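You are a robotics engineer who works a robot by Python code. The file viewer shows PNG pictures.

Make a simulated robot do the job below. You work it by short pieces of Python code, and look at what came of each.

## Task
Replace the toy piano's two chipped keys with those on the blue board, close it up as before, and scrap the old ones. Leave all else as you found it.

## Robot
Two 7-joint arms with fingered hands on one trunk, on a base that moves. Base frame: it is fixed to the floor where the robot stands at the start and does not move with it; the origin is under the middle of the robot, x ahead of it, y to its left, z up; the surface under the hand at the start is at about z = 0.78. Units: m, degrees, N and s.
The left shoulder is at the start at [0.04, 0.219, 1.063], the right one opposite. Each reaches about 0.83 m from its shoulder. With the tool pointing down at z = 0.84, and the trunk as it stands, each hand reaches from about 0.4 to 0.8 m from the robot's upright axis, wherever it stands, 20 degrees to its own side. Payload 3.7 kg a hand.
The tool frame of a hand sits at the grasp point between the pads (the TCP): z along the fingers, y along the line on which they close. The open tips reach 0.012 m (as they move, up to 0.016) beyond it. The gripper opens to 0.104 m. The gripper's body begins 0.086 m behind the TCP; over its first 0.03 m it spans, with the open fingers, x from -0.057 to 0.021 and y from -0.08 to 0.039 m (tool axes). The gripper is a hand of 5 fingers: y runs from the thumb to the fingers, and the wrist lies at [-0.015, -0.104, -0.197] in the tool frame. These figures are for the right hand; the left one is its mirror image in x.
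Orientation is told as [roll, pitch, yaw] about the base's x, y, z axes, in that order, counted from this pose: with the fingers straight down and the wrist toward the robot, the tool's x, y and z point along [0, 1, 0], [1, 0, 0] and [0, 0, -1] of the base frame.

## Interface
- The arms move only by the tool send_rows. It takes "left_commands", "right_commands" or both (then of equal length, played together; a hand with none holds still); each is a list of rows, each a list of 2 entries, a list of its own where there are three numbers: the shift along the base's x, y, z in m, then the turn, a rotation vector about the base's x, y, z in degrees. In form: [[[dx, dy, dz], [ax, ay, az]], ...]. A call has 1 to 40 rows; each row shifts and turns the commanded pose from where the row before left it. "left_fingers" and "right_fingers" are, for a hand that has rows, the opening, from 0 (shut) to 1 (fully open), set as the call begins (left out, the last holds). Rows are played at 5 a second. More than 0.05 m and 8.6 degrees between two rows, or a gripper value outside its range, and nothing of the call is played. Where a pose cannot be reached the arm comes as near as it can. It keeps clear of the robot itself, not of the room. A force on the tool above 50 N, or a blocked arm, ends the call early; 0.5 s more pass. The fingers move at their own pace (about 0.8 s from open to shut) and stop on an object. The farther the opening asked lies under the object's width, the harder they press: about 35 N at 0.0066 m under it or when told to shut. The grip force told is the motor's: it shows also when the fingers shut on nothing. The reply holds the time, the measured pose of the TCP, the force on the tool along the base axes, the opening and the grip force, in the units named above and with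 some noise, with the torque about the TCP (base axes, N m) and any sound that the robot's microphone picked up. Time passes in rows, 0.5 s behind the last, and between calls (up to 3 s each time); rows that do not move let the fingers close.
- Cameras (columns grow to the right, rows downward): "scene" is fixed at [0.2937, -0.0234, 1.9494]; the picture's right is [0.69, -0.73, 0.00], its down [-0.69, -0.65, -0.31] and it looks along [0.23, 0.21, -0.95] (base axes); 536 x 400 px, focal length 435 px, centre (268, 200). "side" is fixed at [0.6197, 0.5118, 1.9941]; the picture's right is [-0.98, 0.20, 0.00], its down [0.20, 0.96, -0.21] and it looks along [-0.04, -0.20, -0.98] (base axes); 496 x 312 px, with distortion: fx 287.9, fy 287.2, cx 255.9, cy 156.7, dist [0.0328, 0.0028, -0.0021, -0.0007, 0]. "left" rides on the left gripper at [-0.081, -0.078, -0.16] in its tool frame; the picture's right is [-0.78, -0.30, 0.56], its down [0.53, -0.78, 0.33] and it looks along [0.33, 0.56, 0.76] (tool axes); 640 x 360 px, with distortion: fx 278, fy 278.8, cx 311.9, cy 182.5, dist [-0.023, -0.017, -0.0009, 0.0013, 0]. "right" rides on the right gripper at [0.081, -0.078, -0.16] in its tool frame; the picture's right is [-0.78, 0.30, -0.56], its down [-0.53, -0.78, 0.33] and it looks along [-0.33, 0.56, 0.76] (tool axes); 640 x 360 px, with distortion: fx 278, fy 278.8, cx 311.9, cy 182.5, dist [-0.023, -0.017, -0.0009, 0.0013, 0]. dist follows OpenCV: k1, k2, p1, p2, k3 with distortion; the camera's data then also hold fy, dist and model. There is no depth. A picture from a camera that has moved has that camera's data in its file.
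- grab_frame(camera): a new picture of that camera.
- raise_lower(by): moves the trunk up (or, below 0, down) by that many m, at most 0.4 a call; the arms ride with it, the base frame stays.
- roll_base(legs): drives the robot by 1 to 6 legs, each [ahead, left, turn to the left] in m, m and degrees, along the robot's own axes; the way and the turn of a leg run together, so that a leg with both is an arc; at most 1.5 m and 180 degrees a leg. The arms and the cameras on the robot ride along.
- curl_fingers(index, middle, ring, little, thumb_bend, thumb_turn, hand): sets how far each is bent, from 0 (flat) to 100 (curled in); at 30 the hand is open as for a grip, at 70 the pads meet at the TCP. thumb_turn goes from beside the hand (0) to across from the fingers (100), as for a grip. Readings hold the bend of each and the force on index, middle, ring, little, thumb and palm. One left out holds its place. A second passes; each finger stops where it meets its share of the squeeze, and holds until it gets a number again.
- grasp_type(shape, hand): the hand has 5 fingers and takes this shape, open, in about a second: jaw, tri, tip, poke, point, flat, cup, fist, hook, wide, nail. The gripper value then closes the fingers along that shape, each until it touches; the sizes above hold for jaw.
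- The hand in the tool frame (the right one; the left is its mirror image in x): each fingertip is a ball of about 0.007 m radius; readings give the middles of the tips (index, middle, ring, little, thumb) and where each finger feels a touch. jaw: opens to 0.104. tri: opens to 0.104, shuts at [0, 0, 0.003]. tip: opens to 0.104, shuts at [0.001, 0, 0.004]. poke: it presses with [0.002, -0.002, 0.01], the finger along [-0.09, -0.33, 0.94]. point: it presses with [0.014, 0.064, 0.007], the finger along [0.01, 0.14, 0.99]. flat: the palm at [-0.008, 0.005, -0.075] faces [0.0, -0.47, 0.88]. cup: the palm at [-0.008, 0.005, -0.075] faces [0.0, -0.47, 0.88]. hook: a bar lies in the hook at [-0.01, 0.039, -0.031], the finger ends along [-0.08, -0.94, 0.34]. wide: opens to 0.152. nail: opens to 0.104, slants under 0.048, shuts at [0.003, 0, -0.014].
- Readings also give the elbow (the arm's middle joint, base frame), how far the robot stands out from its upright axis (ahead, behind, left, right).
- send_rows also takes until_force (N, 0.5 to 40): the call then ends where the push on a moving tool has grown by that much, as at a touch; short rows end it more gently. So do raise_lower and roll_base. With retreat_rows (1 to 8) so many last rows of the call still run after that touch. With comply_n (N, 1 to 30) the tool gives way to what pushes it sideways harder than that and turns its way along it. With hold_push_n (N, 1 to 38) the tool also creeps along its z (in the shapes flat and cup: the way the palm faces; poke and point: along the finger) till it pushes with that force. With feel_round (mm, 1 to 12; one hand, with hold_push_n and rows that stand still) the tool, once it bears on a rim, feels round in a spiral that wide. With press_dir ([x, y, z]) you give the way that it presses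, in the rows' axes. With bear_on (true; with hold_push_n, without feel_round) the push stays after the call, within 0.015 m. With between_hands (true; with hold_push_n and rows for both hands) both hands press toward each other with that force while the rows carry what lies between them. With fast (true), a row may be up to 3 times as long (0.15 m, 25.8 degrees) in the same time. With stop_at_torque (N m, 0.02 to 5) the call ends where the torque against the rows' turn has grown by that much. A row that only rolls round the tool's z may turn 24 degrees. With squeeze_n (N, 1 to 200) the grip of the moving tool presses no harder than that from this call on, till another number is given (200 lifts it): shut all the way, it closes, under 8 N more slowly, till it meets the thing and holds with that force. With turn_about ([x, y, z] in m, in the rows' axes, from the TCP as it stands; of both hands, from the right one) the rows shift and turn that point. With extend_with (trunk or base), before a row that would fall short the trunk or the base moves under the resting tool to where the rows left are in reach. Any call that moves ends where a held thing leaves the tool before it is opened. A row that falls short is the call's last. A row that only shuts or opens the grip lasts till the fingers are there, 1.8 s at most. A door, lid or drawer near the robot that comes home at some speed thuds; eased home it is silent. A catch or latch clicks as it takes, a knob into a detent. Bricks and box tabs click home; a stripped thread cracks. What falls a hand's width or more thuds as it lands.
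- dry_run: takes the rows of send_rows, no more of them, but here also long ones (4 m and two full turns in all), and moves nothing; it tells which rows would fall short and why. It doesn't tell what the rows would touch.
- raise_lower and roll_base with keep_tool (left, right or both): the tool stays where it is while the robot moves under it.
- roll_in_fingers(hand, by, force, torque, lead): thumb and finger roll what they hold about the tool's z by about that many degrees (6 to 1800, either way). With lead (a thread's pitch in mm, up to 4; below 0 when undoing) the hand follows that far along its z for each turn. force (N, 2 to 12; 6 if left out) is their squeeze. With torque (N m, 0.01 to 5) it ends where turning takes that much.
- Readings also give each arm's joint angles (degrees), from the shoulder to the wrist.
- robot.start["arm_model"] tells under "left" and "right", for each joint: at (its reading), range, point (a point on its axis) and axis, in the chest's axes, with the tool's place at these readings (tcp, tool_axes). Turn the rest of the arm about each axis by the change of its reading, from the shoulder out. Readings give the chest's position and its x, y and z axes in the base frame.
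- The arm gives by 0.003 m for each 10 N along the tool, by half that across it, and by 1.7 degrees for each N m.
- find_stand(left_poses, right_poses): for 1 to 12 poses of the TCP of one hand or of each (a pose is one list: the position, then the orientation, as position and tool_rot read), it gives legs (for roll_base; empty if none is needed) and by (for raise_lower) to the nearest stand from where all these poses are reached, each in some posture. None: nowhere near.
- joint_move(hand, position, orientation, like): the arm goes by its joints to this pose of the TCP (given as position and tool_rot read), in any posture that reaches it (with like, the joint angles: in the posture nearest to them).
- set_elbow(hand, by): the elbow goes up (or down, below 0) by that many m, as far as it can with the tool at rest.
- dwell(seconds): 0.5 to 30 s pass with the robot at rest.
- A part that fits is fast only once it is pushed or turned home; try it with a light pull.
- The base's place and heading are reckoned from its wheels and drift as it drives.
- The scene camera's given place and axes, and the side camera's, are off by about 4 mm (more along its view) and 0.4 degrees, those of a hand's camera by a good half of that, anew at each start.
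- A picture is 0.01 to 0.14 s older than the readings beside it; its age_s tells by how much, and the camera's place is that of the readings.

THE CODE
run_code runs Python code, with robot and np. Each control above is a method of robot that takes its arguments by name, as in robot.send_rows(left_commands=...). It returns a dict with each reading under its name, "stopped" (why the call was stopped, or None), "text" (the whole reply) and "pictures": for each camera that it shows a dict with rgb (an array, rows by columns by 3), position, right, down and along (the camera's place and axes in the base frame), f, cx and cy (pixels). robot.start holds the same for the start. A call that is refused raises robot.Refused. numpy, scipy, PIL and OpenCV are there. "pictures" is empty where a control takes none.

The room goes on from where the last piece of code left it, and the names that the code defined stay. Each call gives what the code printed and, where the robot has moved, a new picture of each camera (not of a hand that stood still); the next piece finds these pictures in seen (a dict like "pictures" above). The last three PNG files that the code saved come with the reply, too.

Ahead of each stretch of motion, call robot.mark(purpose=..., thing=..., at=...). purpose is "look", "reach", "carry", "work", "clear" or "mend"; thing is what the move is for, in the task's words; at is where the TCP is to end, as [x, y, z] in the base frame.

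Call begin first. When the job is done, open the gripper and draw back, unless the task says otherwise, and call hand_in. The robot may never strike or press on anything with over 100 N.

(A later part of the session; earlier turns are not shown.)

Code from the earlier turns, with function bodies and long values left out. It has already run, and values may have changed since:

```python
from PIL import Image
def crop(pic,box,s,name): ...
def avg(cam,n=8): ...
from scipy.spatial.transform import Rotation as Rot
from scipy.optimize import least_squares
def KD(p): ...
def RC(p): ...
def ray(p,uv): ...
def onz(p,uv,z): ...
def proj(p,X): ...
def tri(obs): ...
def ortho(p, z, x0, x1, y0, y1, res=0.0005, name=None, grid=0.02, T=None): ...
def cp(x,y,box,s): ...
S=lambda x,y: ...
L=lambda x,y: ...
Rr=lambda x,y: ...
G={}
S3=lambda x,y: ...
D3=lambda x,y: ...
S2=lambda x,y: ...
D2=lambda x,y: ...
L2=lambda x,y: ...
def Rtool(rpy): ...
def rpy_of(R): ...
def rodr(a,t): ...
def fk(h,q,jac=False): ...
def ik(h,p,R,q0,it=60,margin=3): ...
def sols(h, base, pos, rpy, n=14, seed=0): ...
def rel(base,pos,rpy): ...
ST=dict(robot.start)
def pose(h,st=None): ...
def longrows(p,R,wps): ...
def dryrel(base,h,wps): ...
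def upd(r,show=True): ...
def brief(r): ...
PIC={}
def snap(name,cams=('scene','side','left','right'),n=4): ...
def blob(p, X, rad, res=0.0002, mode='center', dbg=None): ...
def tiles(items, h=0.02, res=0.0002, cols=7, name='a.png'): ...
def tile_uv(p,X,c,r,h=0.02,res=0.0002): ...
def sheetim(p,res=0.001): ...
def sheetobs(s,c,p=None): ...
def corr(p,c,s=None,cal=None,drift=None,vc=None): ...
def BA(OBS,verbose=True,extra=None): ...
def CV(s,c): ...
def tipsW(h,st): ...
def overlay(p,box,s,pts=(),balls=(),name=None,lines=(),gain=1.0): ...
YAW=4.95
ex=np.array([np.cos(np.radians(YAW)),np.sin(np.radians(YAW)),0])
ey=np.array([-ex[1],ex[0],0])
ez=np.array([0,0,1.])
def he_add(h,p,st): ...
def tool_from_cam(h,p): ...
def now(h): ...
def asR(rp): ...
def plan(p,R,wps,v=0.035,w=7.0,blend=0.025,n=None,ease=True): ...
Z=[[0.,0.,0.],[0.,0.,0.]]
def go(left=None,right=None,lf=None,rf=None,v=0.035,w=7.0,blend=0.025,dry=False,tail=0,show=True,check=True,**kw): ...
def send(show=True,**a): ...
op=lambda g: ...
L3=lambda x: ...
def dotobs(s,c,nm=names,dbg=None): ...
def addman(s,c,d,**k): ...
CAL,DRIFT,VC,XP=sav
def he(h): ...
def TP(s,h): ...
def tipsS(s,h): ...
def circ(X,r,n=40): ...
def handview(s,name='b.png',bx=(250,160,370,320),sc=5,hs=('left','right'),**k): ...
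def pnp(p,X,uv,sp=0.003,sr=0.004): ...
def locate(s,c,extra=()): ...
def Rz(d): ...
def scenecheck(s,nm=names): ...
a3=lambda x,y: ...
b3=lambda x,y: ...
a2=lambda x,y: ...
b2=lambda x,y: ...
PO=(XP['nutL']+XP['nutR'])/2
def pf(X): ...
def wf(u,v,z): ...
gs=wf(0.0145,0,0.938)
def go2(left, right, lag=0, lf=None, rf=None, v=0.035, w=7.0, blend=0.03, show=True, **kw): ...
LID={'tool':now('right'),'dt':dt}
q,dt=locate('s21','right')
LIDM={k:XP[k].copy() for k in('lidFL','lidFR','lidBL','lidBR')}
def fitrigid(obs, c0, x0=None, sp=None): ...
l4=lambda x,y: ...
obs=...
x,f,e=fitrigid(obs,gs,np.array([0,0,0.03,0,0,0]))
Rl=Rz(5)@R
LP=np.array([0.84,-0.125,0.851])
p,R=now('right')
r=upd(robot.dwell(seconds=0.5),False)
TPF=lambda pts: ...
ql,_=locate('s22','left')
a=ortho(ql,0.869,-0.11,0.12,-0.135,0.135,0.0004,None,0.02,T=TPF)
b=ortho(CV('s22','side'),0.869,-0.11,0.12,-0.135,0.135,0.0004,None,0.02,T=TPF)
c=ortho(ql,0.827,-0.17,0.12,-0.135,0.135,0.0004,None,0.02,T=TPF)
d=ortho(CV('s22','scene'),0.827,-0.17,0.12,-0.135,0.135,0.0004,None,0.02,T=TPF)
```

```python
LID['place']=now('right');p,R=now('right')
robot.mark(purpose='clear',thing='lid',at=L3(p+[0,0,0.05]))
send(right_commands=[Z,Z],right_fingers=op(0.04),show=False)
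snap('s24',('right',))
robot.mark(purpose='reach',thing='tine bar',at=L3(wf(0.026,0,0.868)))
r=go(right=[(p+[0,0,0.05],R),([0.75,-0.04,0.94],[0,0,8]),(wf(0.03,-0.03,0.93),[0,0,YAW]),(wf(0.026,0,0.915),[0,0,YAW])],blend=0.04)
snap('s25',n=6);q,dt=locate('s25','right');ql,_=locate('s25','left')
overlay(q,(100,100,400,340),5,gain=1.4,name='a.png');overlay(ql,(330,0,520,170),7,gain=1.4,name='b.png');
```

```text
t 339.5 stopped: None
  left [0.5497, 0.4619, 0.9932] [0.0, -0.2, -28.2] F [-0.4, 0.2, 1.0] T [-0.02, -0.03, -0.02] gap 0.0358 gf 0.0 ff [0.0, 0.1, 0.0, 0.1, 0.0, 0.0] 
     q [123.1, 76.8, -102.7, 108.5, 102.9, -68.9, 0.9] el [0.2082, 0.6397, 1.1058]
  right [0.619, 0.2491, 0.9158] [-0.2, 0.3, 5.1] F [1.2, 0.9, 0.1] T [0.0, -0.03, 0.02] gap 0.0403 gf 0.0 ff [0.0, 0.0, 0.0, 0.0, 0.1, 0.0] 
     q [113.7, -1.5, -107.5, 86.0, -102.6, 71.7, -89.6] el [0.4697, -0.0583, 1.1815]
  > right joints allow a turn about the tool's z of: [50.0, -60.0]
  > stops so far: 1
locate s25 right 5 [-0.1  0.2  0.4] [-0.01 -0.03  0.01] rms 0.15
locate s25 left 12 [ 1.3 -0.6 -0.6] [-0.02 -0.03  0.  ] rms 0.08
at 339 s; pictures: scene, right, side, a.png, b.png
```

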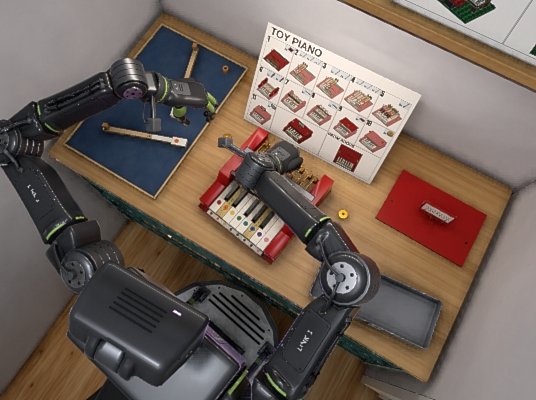

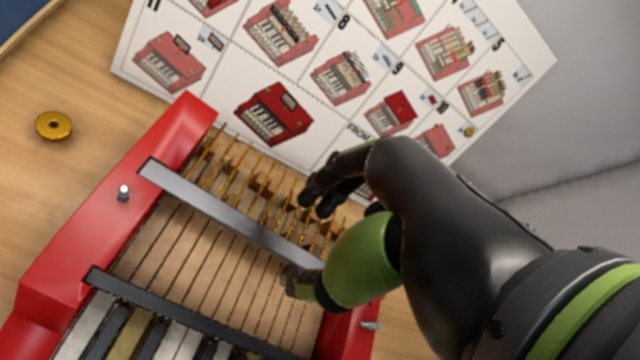

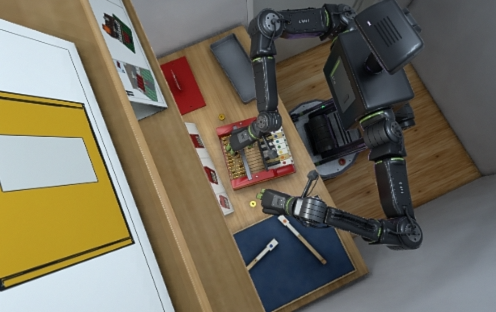

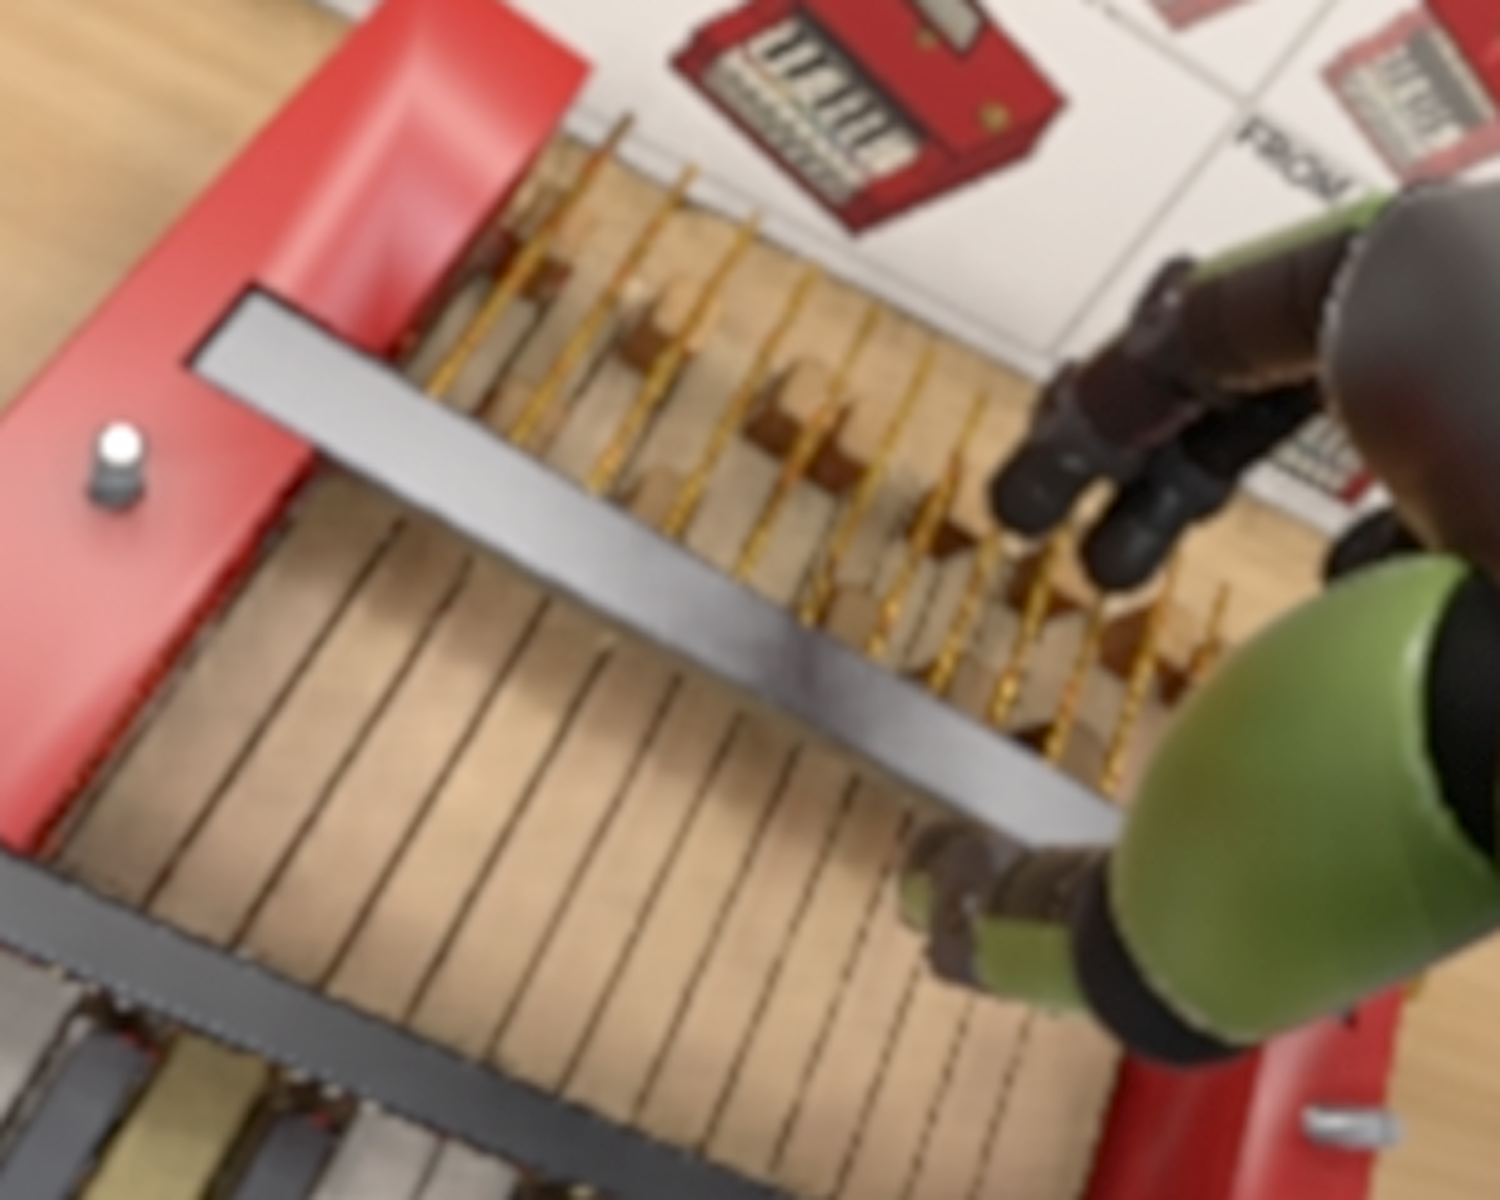

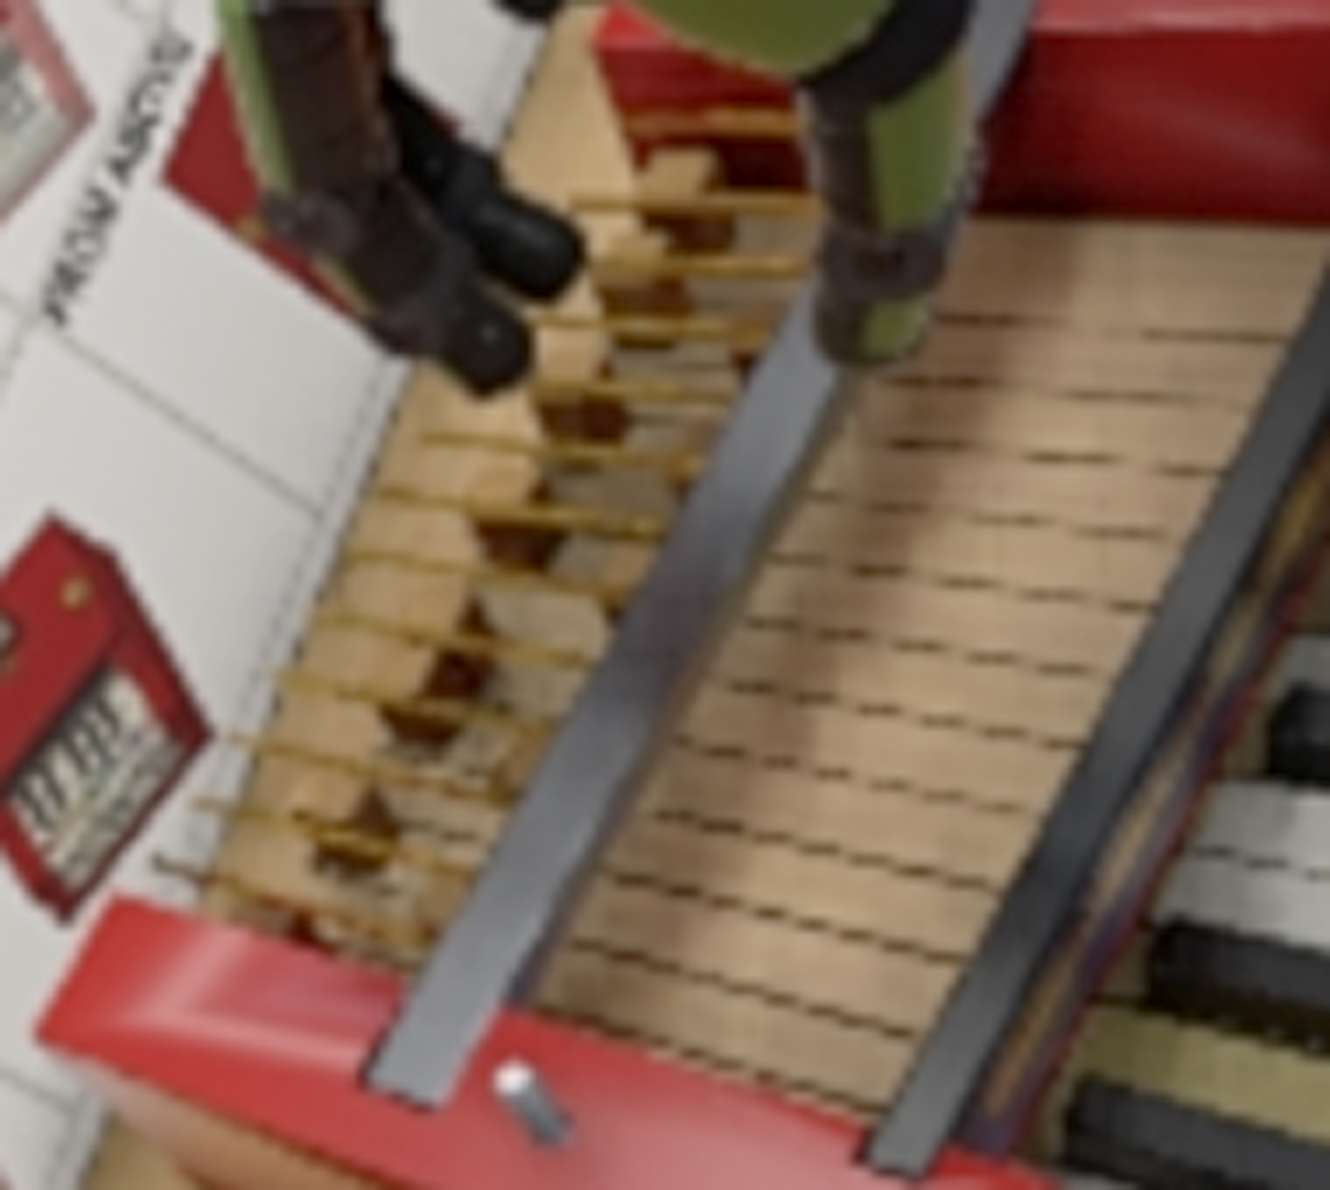

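```python
LOC={('s25','right'):q,('s25','left'):ql}
ra=lambda x,y:(q,cp(x,y,(100,100),5));lb=lambda x,y:(ql,cp(x,y,(330,0),7))
FF={'t%d'%i:[ra(*a),lb(*b)] for i,(a,b) in enumerate(zip([(630,115),(692,168),(757,215),(817,265),(873,305),(930,345),(985,393)],[(155,862),(192,802),(232,738),(275,680),(310,620),(343,555),(378,495)]))}
FF.update({'barFL':[ra(192,368),lb(437,1105)],'barBL':[ra(257,293),lb(373,1080)],'studL':[ra(120,443),lb(513,1080)],'studLb':[ra(115,490),lb(553,1128)],'sideBLin':[ra(595,68),lb(118,900)]})
for k,o in FF.items():
    X,e=tri(o);G[k]=X;print(k,pf(X),np.abs(e).max().round(1))
ims=[ortho(p,z,0.01,0.105,-0.1,0.12,0.00033,None,0.02,T=TPF) for z in(0.858,0.845,0.827) for p in(q,ql)]
Image.fromarray(np.vstack([np.hstack(ims[i:i+2]) for i in(0,2,4)])).save('a.png')
```

```text
t0 [0.1013 0.0868 0.8624] 0.4
t1 [0.1006 0.0729 0.8614] 0.0
t2 [0.0997 0.0586 0.862 ] 0.3
t3 [0.0997 0.044  0.8597] 0.5
t4 [0.0985 0.0311 0.861 ] 0.6
t5 [0.0966 0.0183 0.8638] 0.4
t6 [0.0971 0.0032 0.8613] 0.4
barFL [0.0201 0.1146 0.8665] 0.0
barBL [0.0344 0.1143 0.8658] 0.9
studL [0.0007 0.1125 0.8857] 0.2
studLb [0.0001 0.1122 0.8673] 0.3
sideBLin [0.1051 0.0962 0.8625] 0.7
at 339 s; pictures: a.png
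```

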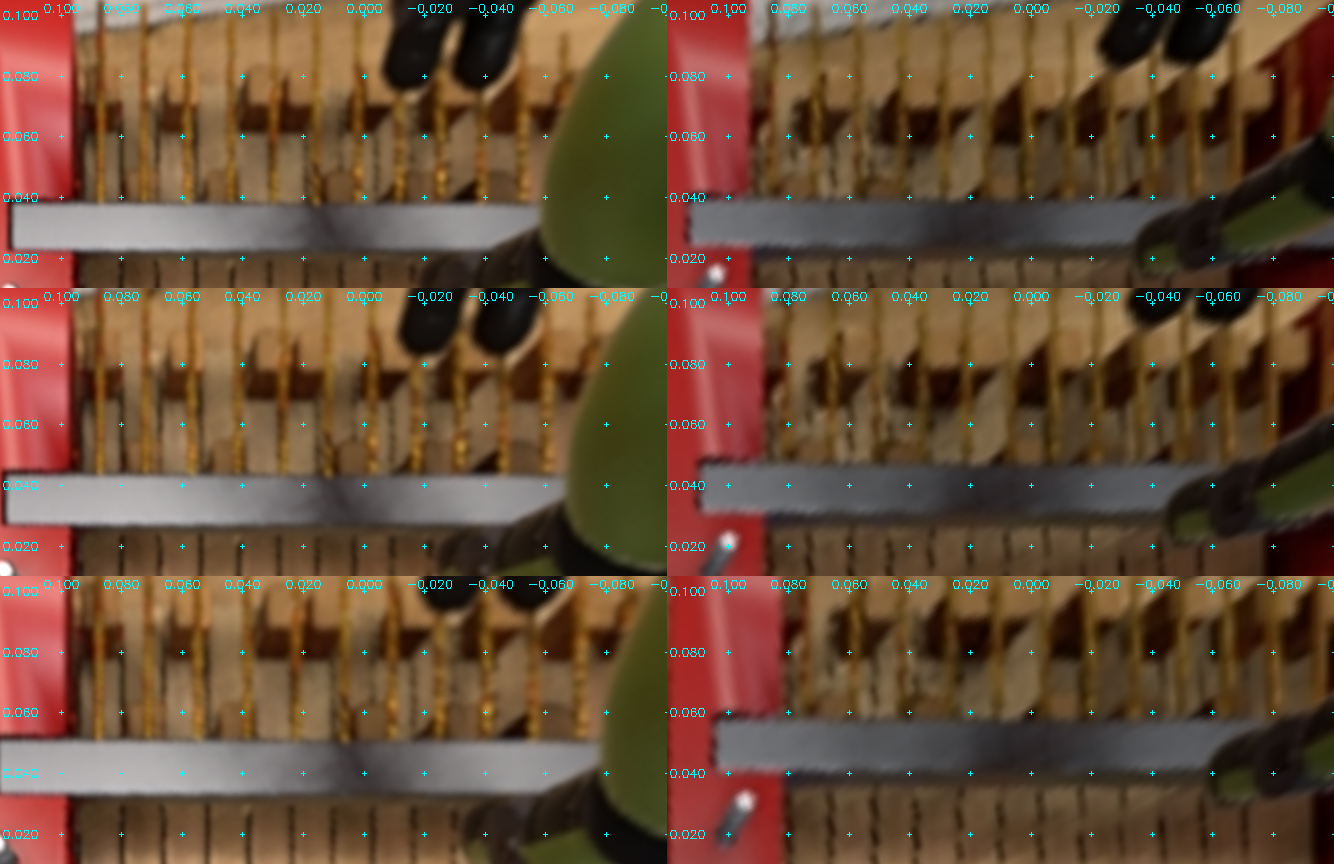

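```python
gb=wf(0.027,0.002,0.866)
r=go(right=[(gb+[0,0,0.012]-dt,[0,0,YAW])],rf=op(0.026),v=0.014,show=False,squeeze_n=14)
r=go(right=[(gb-dt,[0,0,YAW])],v=0.003,until_force=3);print(r['right_fingertips'])
snap('s26',('left','right'));q,dt=locate('s26','right');ql,_=locate('s26','left');print(pf(TP('s26','right')[0]+dt))
bl=[(X+dt,0.007) for X in tipsS('s26','right')[[0,1,4]]]
overlay(q,(220,160,380,320),6,gain=1.5,name='a.png',balls=bl);overlay(ql,(360,0,480,120),8,gain=1.5,name='b.png',balls=bl);
```

```text
t 342.3 stopped: stopped in row 5 (right hand): the force on the tool changed by as much as was asked; the commanded pose now lies on the row's line, as far along as the tool got
  left [0.5489, 0.4625, 0.9934] [0.0, -0.2, -28.2] F [-0.1, -0.2, -0.6] T [-0.02, -0.03, 0.01] gap 0.0358 gf 0.2 ff [0.1, 0.0, 0.0, 0.0, 0.0, 0.0] 
     q [122.9, 76.9, -102.9, 108.7, 102.7, -68.6, 0.8] el [0.207, 0.6396, 1.1089]
  right [0.6213, 0.2547, 0.8722] [0.0, 0.0, 4.7] F [-1.0, 0.6, 1.1] T [0.01, -0.02, -0.01] gap 0.025 gf 0.0 ff [0.8, 0.1, 0.0, 0.1, 0.1, 0.1] 
     q [104.3, -1.6, -104.7, 85.7, -112.4, 74.8, -87.4] el [0.4856, -0.0578, 1.1349]
  > right_touch: [[0.0132, 0.0204, 0.0121], -, -, -, -]
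  > right joints allow a turn about the tool's z of: [60.0, -60.0]
  > stops so far: 1
  > stopped in row 5 (right hand): the force on the tool changed by as much as was asked; the commanded pose now lies on the row's line, as far along as the tool got
[[0.0087, 0.0197, 0.0041], [-0.0087, 0.0203, 0.0043], [-0.0247, -0.0069, -0.0563], [-0.0353, -0.0083, -0.0624], [-0.0003, -0.0212, 0.0026]]
locate s26 right 3 [ 0.8  0.2 -0.3] [ 0.07 -0.01 -0.06] rms 0.15
locate s26 left 12 [ 0.5 -1.5 -0.4] [-0.05 -0.01 -0.02] rms 0.08
[0.0282 0.0035 0.873 ]
at 342 s; pictures: scene, right, side, a.png, b.png
```

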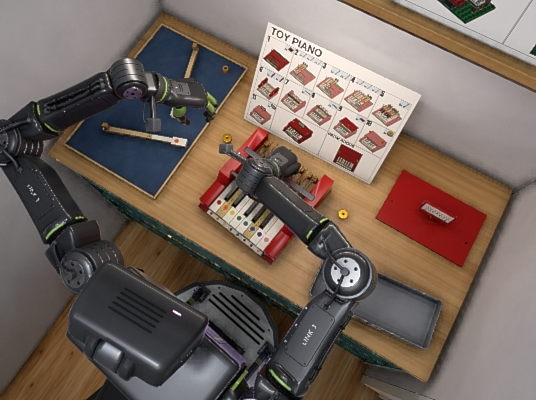

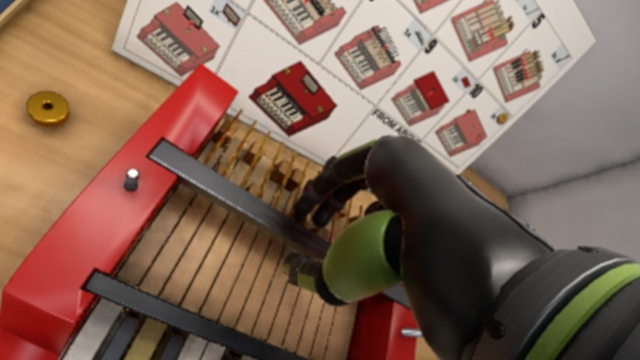

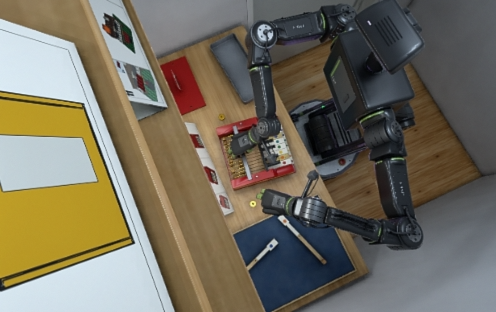

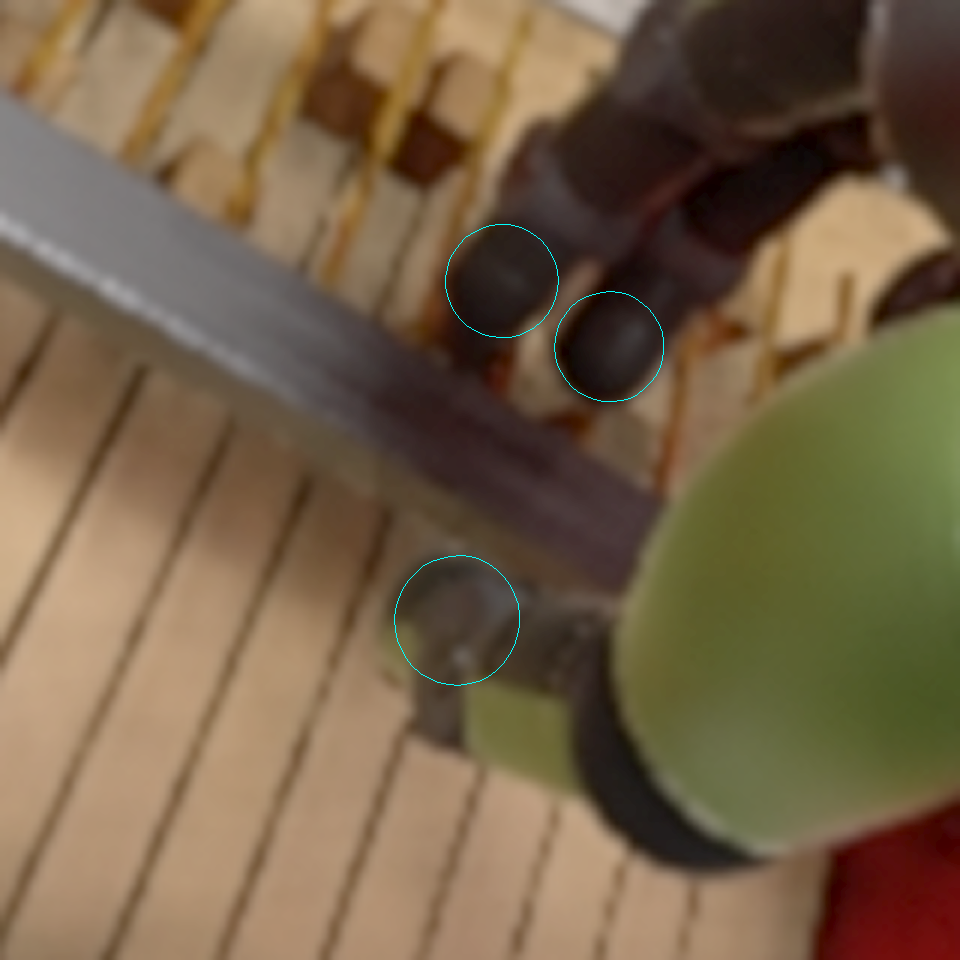

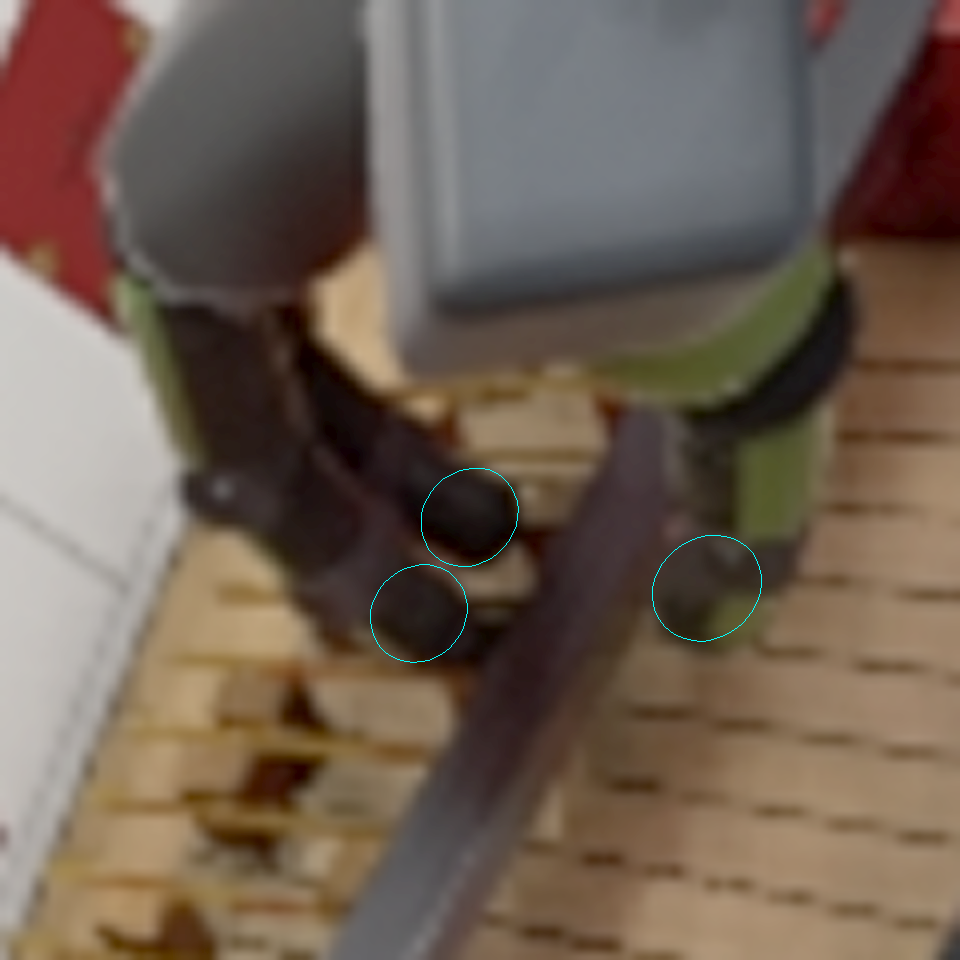

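```python
p,R=now('right')
Rb=rodr(ey,np.radians(-5))@Rtool([0,0,YAW])
r=go(right=[(p-0.0008*ex+[0,0,-0.0005],Rb)],rf=op(0.017),tail=1,show=False)
r=send(right_commands=[Z]*8,hold_push_n=8);print(r['right_fingertips'])
snap('s27',('left','right'));q,dt=locate('s27','right');ql,_=locate('s27','left');print(pf(TP('s27','right')[0]+dt),[pf(X+dt) for X in tipsS('s27','right')[[0,1,4]]])
bl=[(X+dt,0.007) for X in tipsS('s27','right')[[0,1,4]]]
overlay(q,(120,100,420,340),4,gain=1.5,name='a.png',balls=bl);overlay(ql,(330,0,490,170),7,gain=1.5,name='b.png',balls=bl);
```

```text
t 344.6 stopped: stopped in row 5 (right hand): the held thing left the tool; the commanded pose is now the measured one
  left [0.5494, 0.4625, 0.9934] [0.0, -0.2, -28.2] F [0.5, 0.6, -0.2] T [-0.03, 0.0, -0.02] gap 0.0358 gf 0.0 ff [0.0, 0.0, 0.0, 0.1, 0.0, 0.1] 
     q [123.0, 76.9, -102.8, 108.7, 102.8, -68.6, 0.8] el [0.207, 0.6396, 1.1089]
  right [0.6205, 0.2547, 0.8739] [0.4, -5.3, 5.1] F [0.3, 0.2, 0.1] T [-0.02, 0.02, -0.03] gap 0.0161 gf 0.1 ff [0.0, 0.0, 0.1, 0.1, 0.0, 0.0] 
     q [105.2, -1.3, -106.5, 90.2, -118.3, 74.8, -81.5] el [0.4819, -0.0609, 1.14]
  > left_mean force: [-0.13, -0.09, -0.1]
  > right_mean force: [-0.5, 0.38, 6.67]
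  > right joints allow a turn about the tool's z of: [70.0, -60.0]
  > stops so far: 1
  > stopped in row 5 (right hand): the held thing left the tool; the commanded pose is now the measured one
[[0.0091, 0.0159, 0.0034], [-0.0085, 0.0157, 0.0048], [-0.0254, -0.0074, -0.0578], [-0.037, -0.0069, -0.0634], [-0.0016, -0.0214, 0.004]]
locate s27 right 4 [ 1.  -0.1 -0.5] [ 0.02  0.01 -0.01] rms 0.16
locate s27 left 12 [ 0.3 -0.1 -0.6] [-0.04  0.06  0.07] rms 0.10
[0.0269 0.0037 0.8736] [array([0.043 , 0.0129, 0.8718]), array([ 0.043 , -0.0047,  0.8702]), array([0.006 , 0.0021, 0.8676])]
at 345 s; pictures: scene, right, side, a.png, b.png
```

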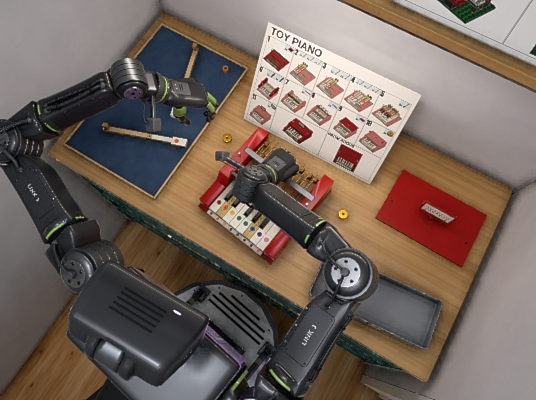

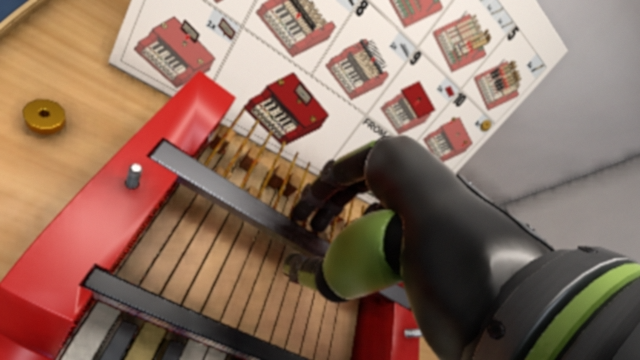

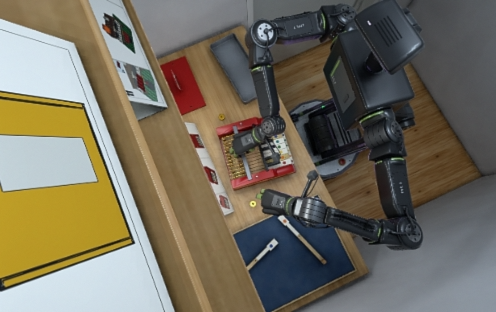

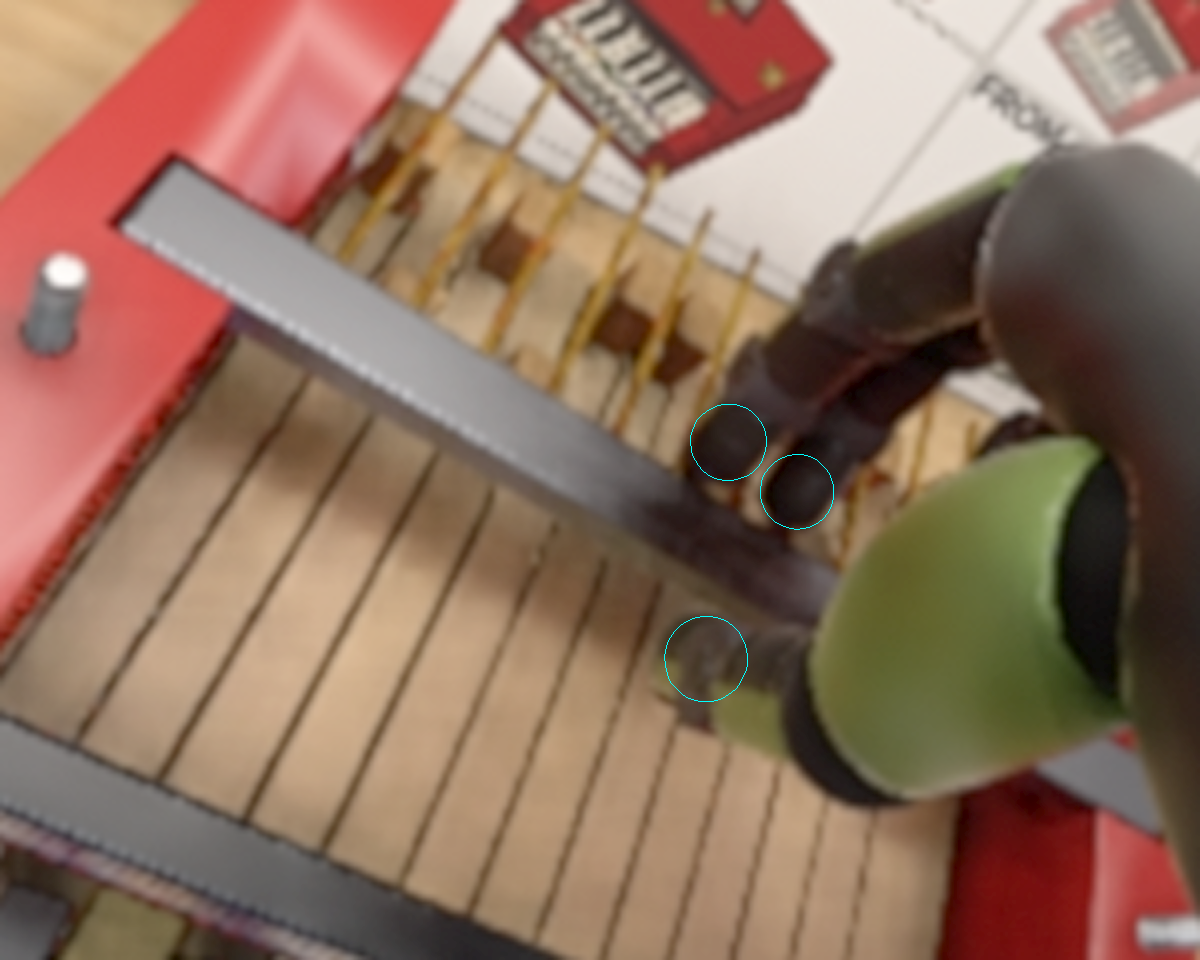

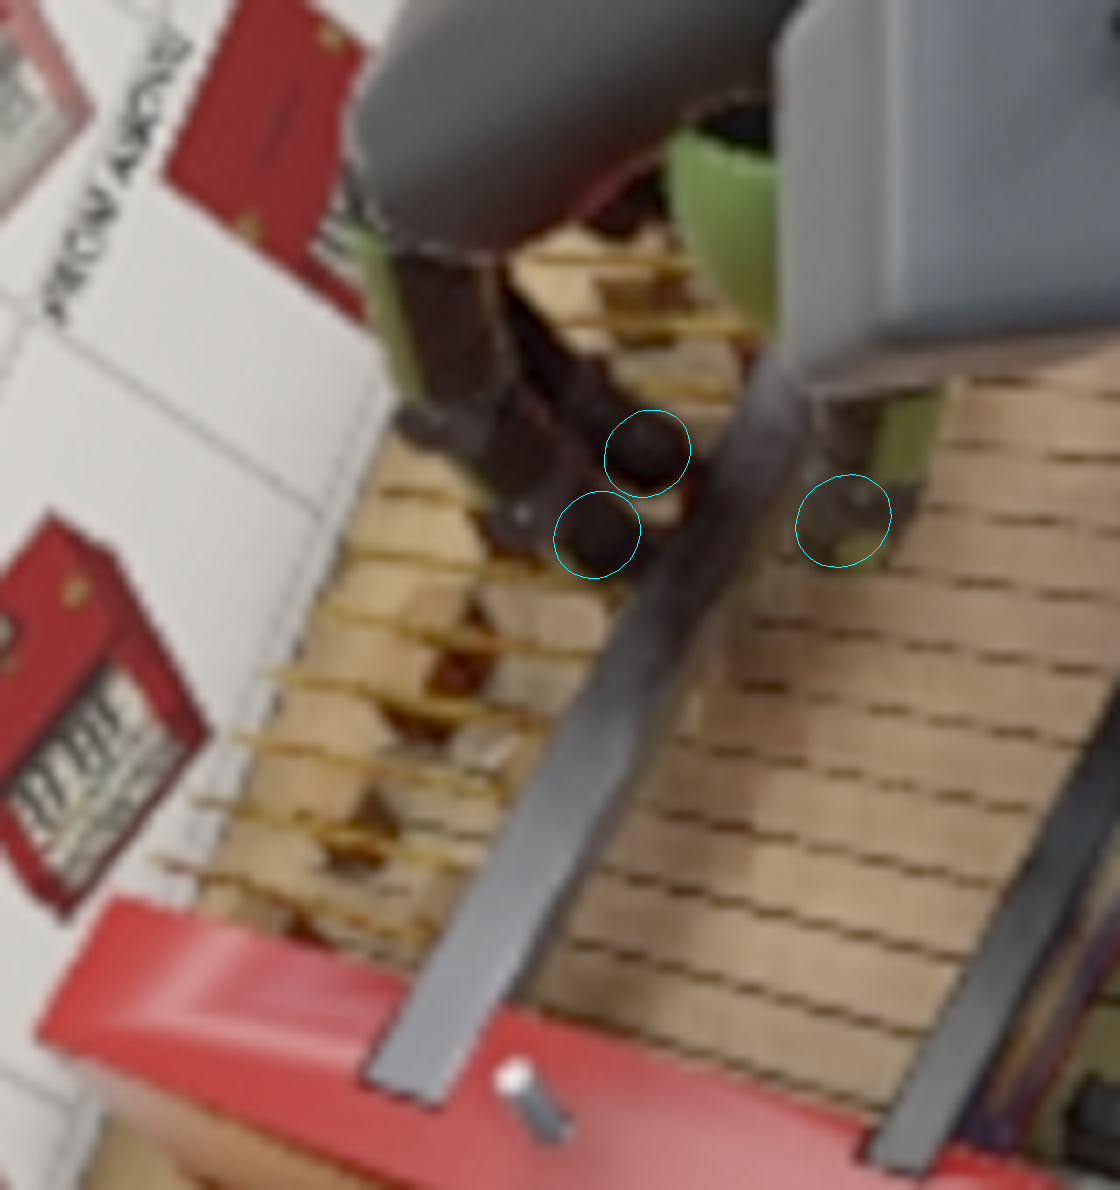

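```python
p,R=now('right')
r=go(right=[(p+0.0005*ex+[0,0,-0.007],Rb)],v=0.0015,tail=2);print(r['right_fingertips'])
snap('s28',('left','right'));q,dt=locate('s28','right');ql,_=locate('s28','left');print(pf(TP('s28','right')[0]+dt),[pf(X+dt) for X in tipsS('s28','right')[[0,1,4]]])
bl=[(X+dt,0.007) for X in tipsS('s28','right')[[0,1,4]]]
overlay(q,(120,100,420,340),4,gain=1.5,name='a.png',balls=bl);overlay(ql,(330,0,490,170),7,gain=1.5,name='b.png',balls=bl,pts=[G['t%d'%i] for i in range(7)]);
```

```text
t 346.6 stopped: None
  left [0.5488, 0.4623, 0.9937] [0.0, -0.2, -28.2] F [0.6, -0.2, -0.1] T [-0.01, 0.0, -0.03] gap 0.0358 gf 0.0 ff [0.0, 0.1, 0.0, 0.1, 0.1, 0.0] 
     q [122.9, 76.9, -102.9, 108.5, 102.8, -68.6, 0.7] el [0.207, 0.6396, 1.1089]
  right [0.6216, 0.254, 0.8711] [0.5, -5.5, 5.1] F [-0.7, -0.3, 7.9] T [0.1, -0.1, 0.01] gap 0.0164 gf 0.0 ff [7.7, 0.0, 0.1, 0.0, 0.1, 0.0] 
     q [102.5, -0.9, -104.1, 89.8, -120.8, 76.9, -82.8] el [0.4873, -0.0585, 1.1243]
  > left_mean force: [0.05, -0.39, -0.14]
  > right_mean force: [-0.36, -0.6, 7.46]
  > right_touch: [[0.0122, 0.0141, 0.0115], -, -, -, -]
  > right joints allow a turn about the tool's z of: [60.0, -60.0]
  > stops so far: 1
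[[0.0089, 0.0133, 0.0043], [-0.0086, 0.0156, 0.0033], [-0.0253, -0.0074, -0.0558], [-0.0359, -0.0089, -0.0619], [0.0005, -0.0167, 0.0028]]
locate s28 right 4 [ 1.1 -0.3 -0.2] [-0.03 -0.02  0.  ] rms 0.19
locate s28 left 12 [ 0.6 -1.4 -0.6] [-0.1   0.04  0.03] rms 0.07
[0.0277 0.0044 0.8718] [array([0.0414, 0.0133, 0.8689]), array([ 0.0436, -0.0042,  0.8699]), array([0.0114, 0.0049, 0.8675])]
at 347 s; pictures: scene, side, a.png, b.png
```

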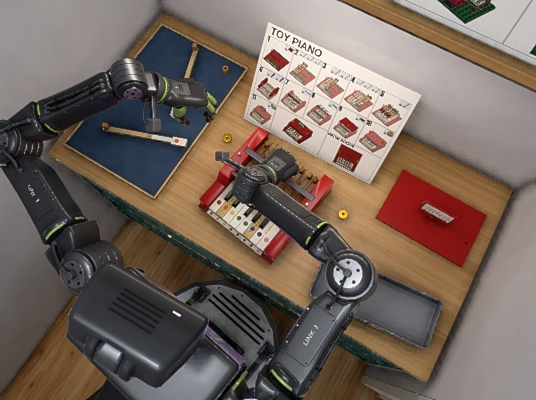

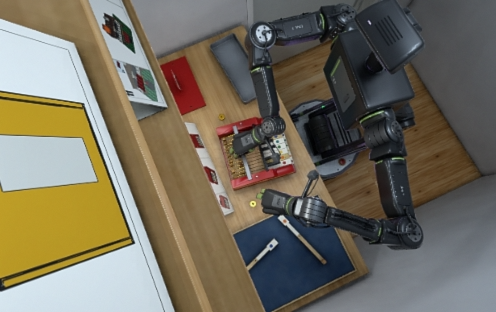

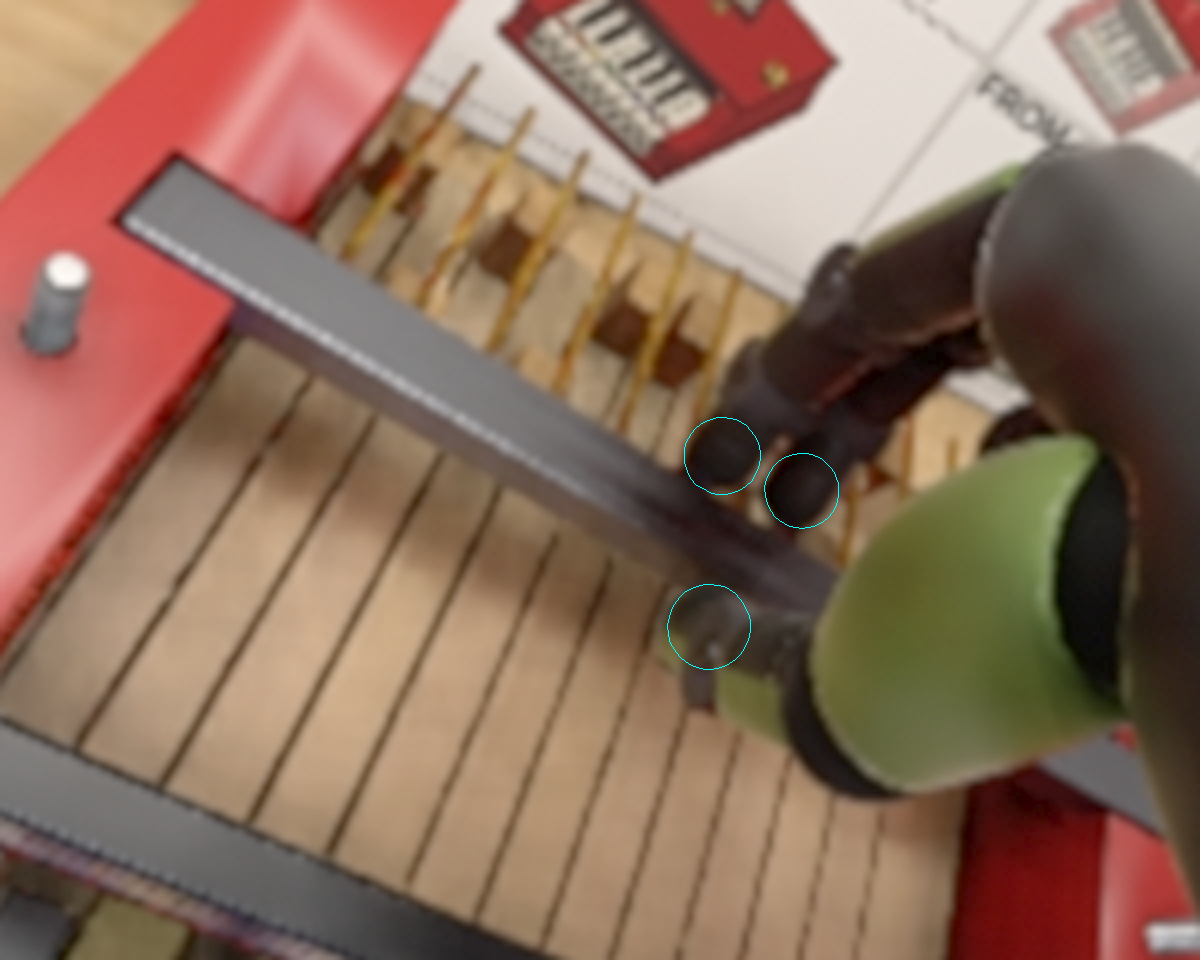

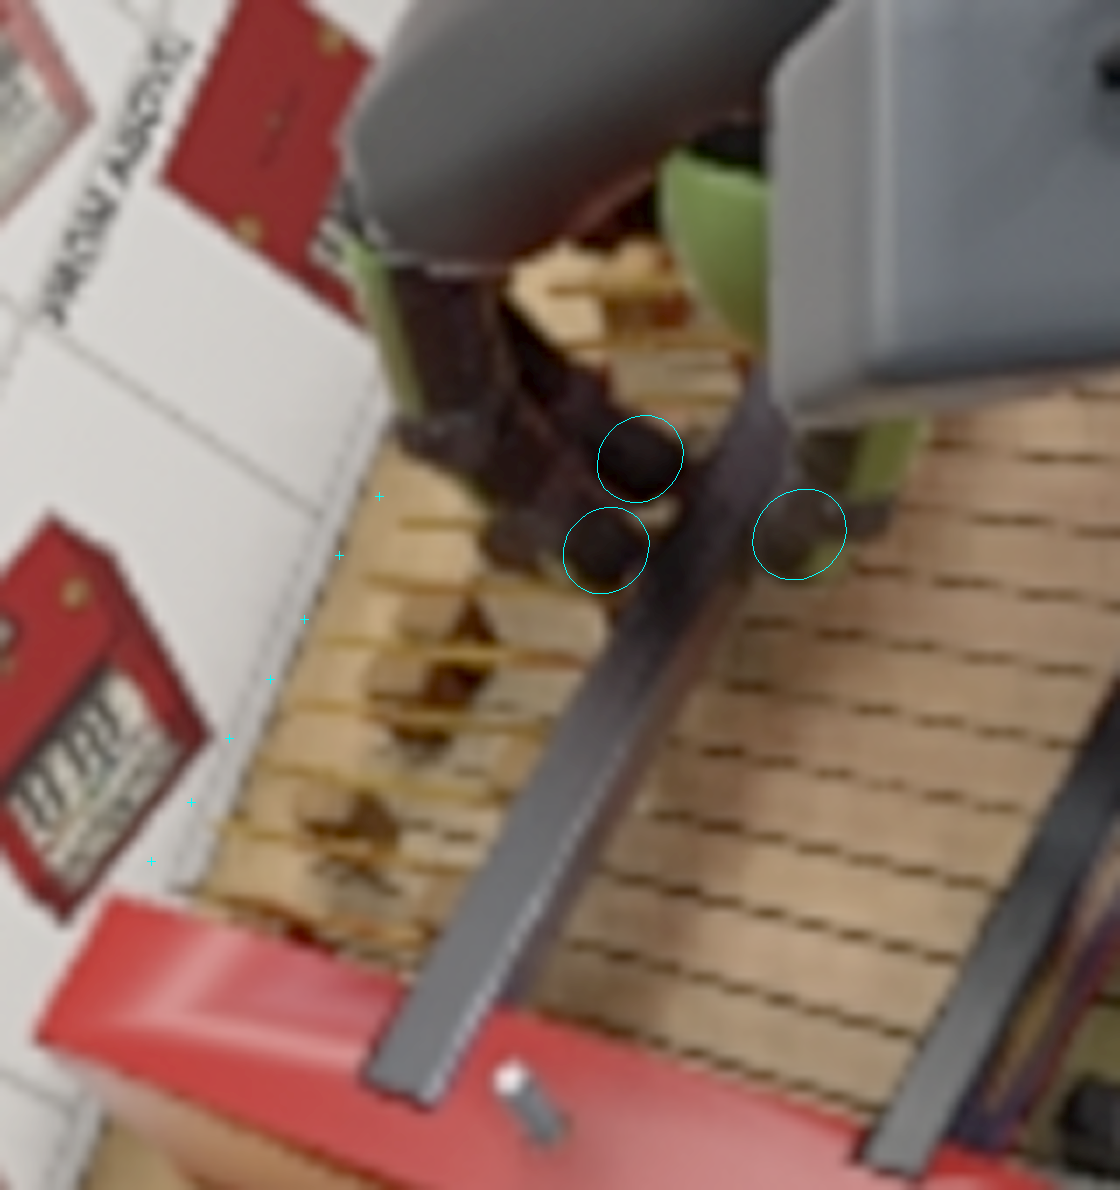

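```python
p,R=now('right');c=p+R@np.array([0,0.0145,0.004]);Rb=rodr(ey,np.radians(-12))@Rtool([0,0,YAW])
p2=c-Rb@np.array([0,0.0145,0.004])-0.0012*ey+[0,0,0.0015]
r=go(right=[(p2,Rb)],w=3,tail=2)
r=send(right_commands=[Z,Z],right_fingers=0.0,squeeze_n=20);r=upd(robot.dwell(seconds=0.5));print(r['right_fingertips'])
def lookbar(s):
    snap(s,('left','right'));q,dt=locate(s,'right');ql,_=locate(s,'left');print(pf(TP(s,'right')[0]+dt),[pf(X+dt) for X in tipsS(s,'right')[[0,1,4]]])
    bl=[(X+dt,0.007) for X in tipsS(s,'right')[[0,1,4]]]
    overlay(q,(120,100,420,340),4,gain=1.5,name='a.png',balls=bl);overlay(ql,(330,0,490,170),7,gain=1.5,name='b.png',balls=bl,pts=[G['t%d'%i] for i in range(7)]);return q,ql,dt
q,ql,dt=lookbar('s29')
```

```text
t 348.5 stopped: None
  left [0.5491, 0.4623, 0.9937] [0.0, -0.2, -28.2] F [-0.6, -0.4, -0.6] T [-0.02, -0.02, -0.01] gap 0.0358 gf 0.0 ff [0.0, 0.0, 0.0, 0.0, 0.2, 0.1] 
     q [123.1, 76.8, -102.8, 108.5, 102.9, -68.8, 0.8] el [0.2058, 0.6401, 1.1055]
  right [0.6199, 0.2527, 0.8685] [-0.1, -11.8, 4.8] F [1.0, -0.6, 4.6] T [0.07, -0.13, -0.02] gap 0.0172 gf 0.0 ff [4.4, 0.1, 0.0, 0.0, 0.1, 0.1] 
     q [100.7, -1.0, -104.3, 93.8, -129.6, 81.2, -77.9] el [0.4884, -0.0585, 1.1122]
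  > left_mean force: [-0.08, -0.1, -0.36]
  > right_mean force: [-0.34, 0.59, 3.62]
  > right_touch: [[0.013, 0.0179, 0.0123], -, -, -, -]
  > right joints allow a turn about the tool's z of: [70.0, -70.0]
  > stops so far: 1
t 349.6 stopped: None
  left [0.5489, 0.4625, 0.9936] [0.0, -0.2, -28.2] F [-0.8, 0.3, 0.1] T [-0.01, -0.01, 0.02] gap 0.0358 gf 0.0 ff [0.1, 0.0, 0.0, 0.0, 0.0, 0.1] 
     q [123.0, 76.9, -102.8, 108.5, 102.9, -68.8, 0.8] el [0.2086, 0.6398, 1.1053]
  right [0.6227, 0.2531, 0.8722] [0.0, -12.0, 4.7] F [2.1, -0.1, 7.6] T [0.08, -0.16, 0.01] gap 0.0108 gf 17.7 ff [11.7, 5.3, 0.1, 0.0, 10.7, 0.1] 
     q [100.9, -1.0, -104.2, 93.8, -129.7, 81.3, -77.7] el [0.4872, -0.0612, 1.1159]
  > left_mean force: [0.33, 0.19, -0.05]
  > right_mean force: [2.08, -0.02, 6.55]
  > right_touch: [[0.0123, 0.0107, 0.0094], [-0.0091, 0.0072, 0.0062], -, -, [0.0008, -0.0086, 0.0039]]
  > right joints allow a turn about the tool's z of: [70.0, -70.0]
  > stops so far: 1
t 350.1 stopped: None
  left [0.5488, 0.4624, 0.9937] [0.0, -0.2, -28.2] F [0.3, 0.5, 0.2] T [0.02, 0.0, 0.02] gap 0.0358 gf 0.0 ff [0.0, 0.1, 0.1, 0.0, 0.0, 0.1] 
     q [123.0, 76.8, -102.8, 108.5, 102.9, -68.8, 0.8] el [0.2086, 0.6398, 1.1053]
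  right [0.6223, 0.2529, 0.8727] [-0.2, -12.1, 4.7] F [0.7, 0.1, 8.6] T [0.03, -0.1, -0.03] gap 0.0088 gf 16.3 ff [9.2, 12.3, 0.1, 0.1, 11.9, 0.1] 
     q [100.9, -1.1, -104.2, 93.7, -129.5, 81.4, -78.0] el [0.4866, -0.0619, 1.1177]
  > left_mean force: [0.41, -0.35, 0.0]
  > right_mean force: [1.44, 0.31, 8.03]
  > right_touch: [[0.0086, 0.007, 0.0069], [-0.0074, 0.0071, 0.0075], -, -, [0.0004, -0.0094, 0.0042]]
  > stops so far: 1
[[0.0096, 0.0102, 0.0047], [-0.0093, 0.0096, 0.0018], [-0.0249, -0.0069, -0.0603], [-0.036, -0.0083, -0.0671], [0.0004, -0.0138, 0.0032]]
locate s29 right 3 [0.2 0.5 0.1] [ 0.04 -0.03 -0.01] rms 0.09
locate s29 left 12 [ 0.6 -1.4 -0.6] [-0.09  0.03  0.04] rms 0.07
[0.0283 0.0025 0.872 ] [array([0.0393, 0.0121, 0.8695]), array([ 0.038 , -0.0068,  0.8723]), array([0.0155, 0.003 , 0.866 ])]
at 350 s; pictures: scene, right, side, a.png, b.png
```

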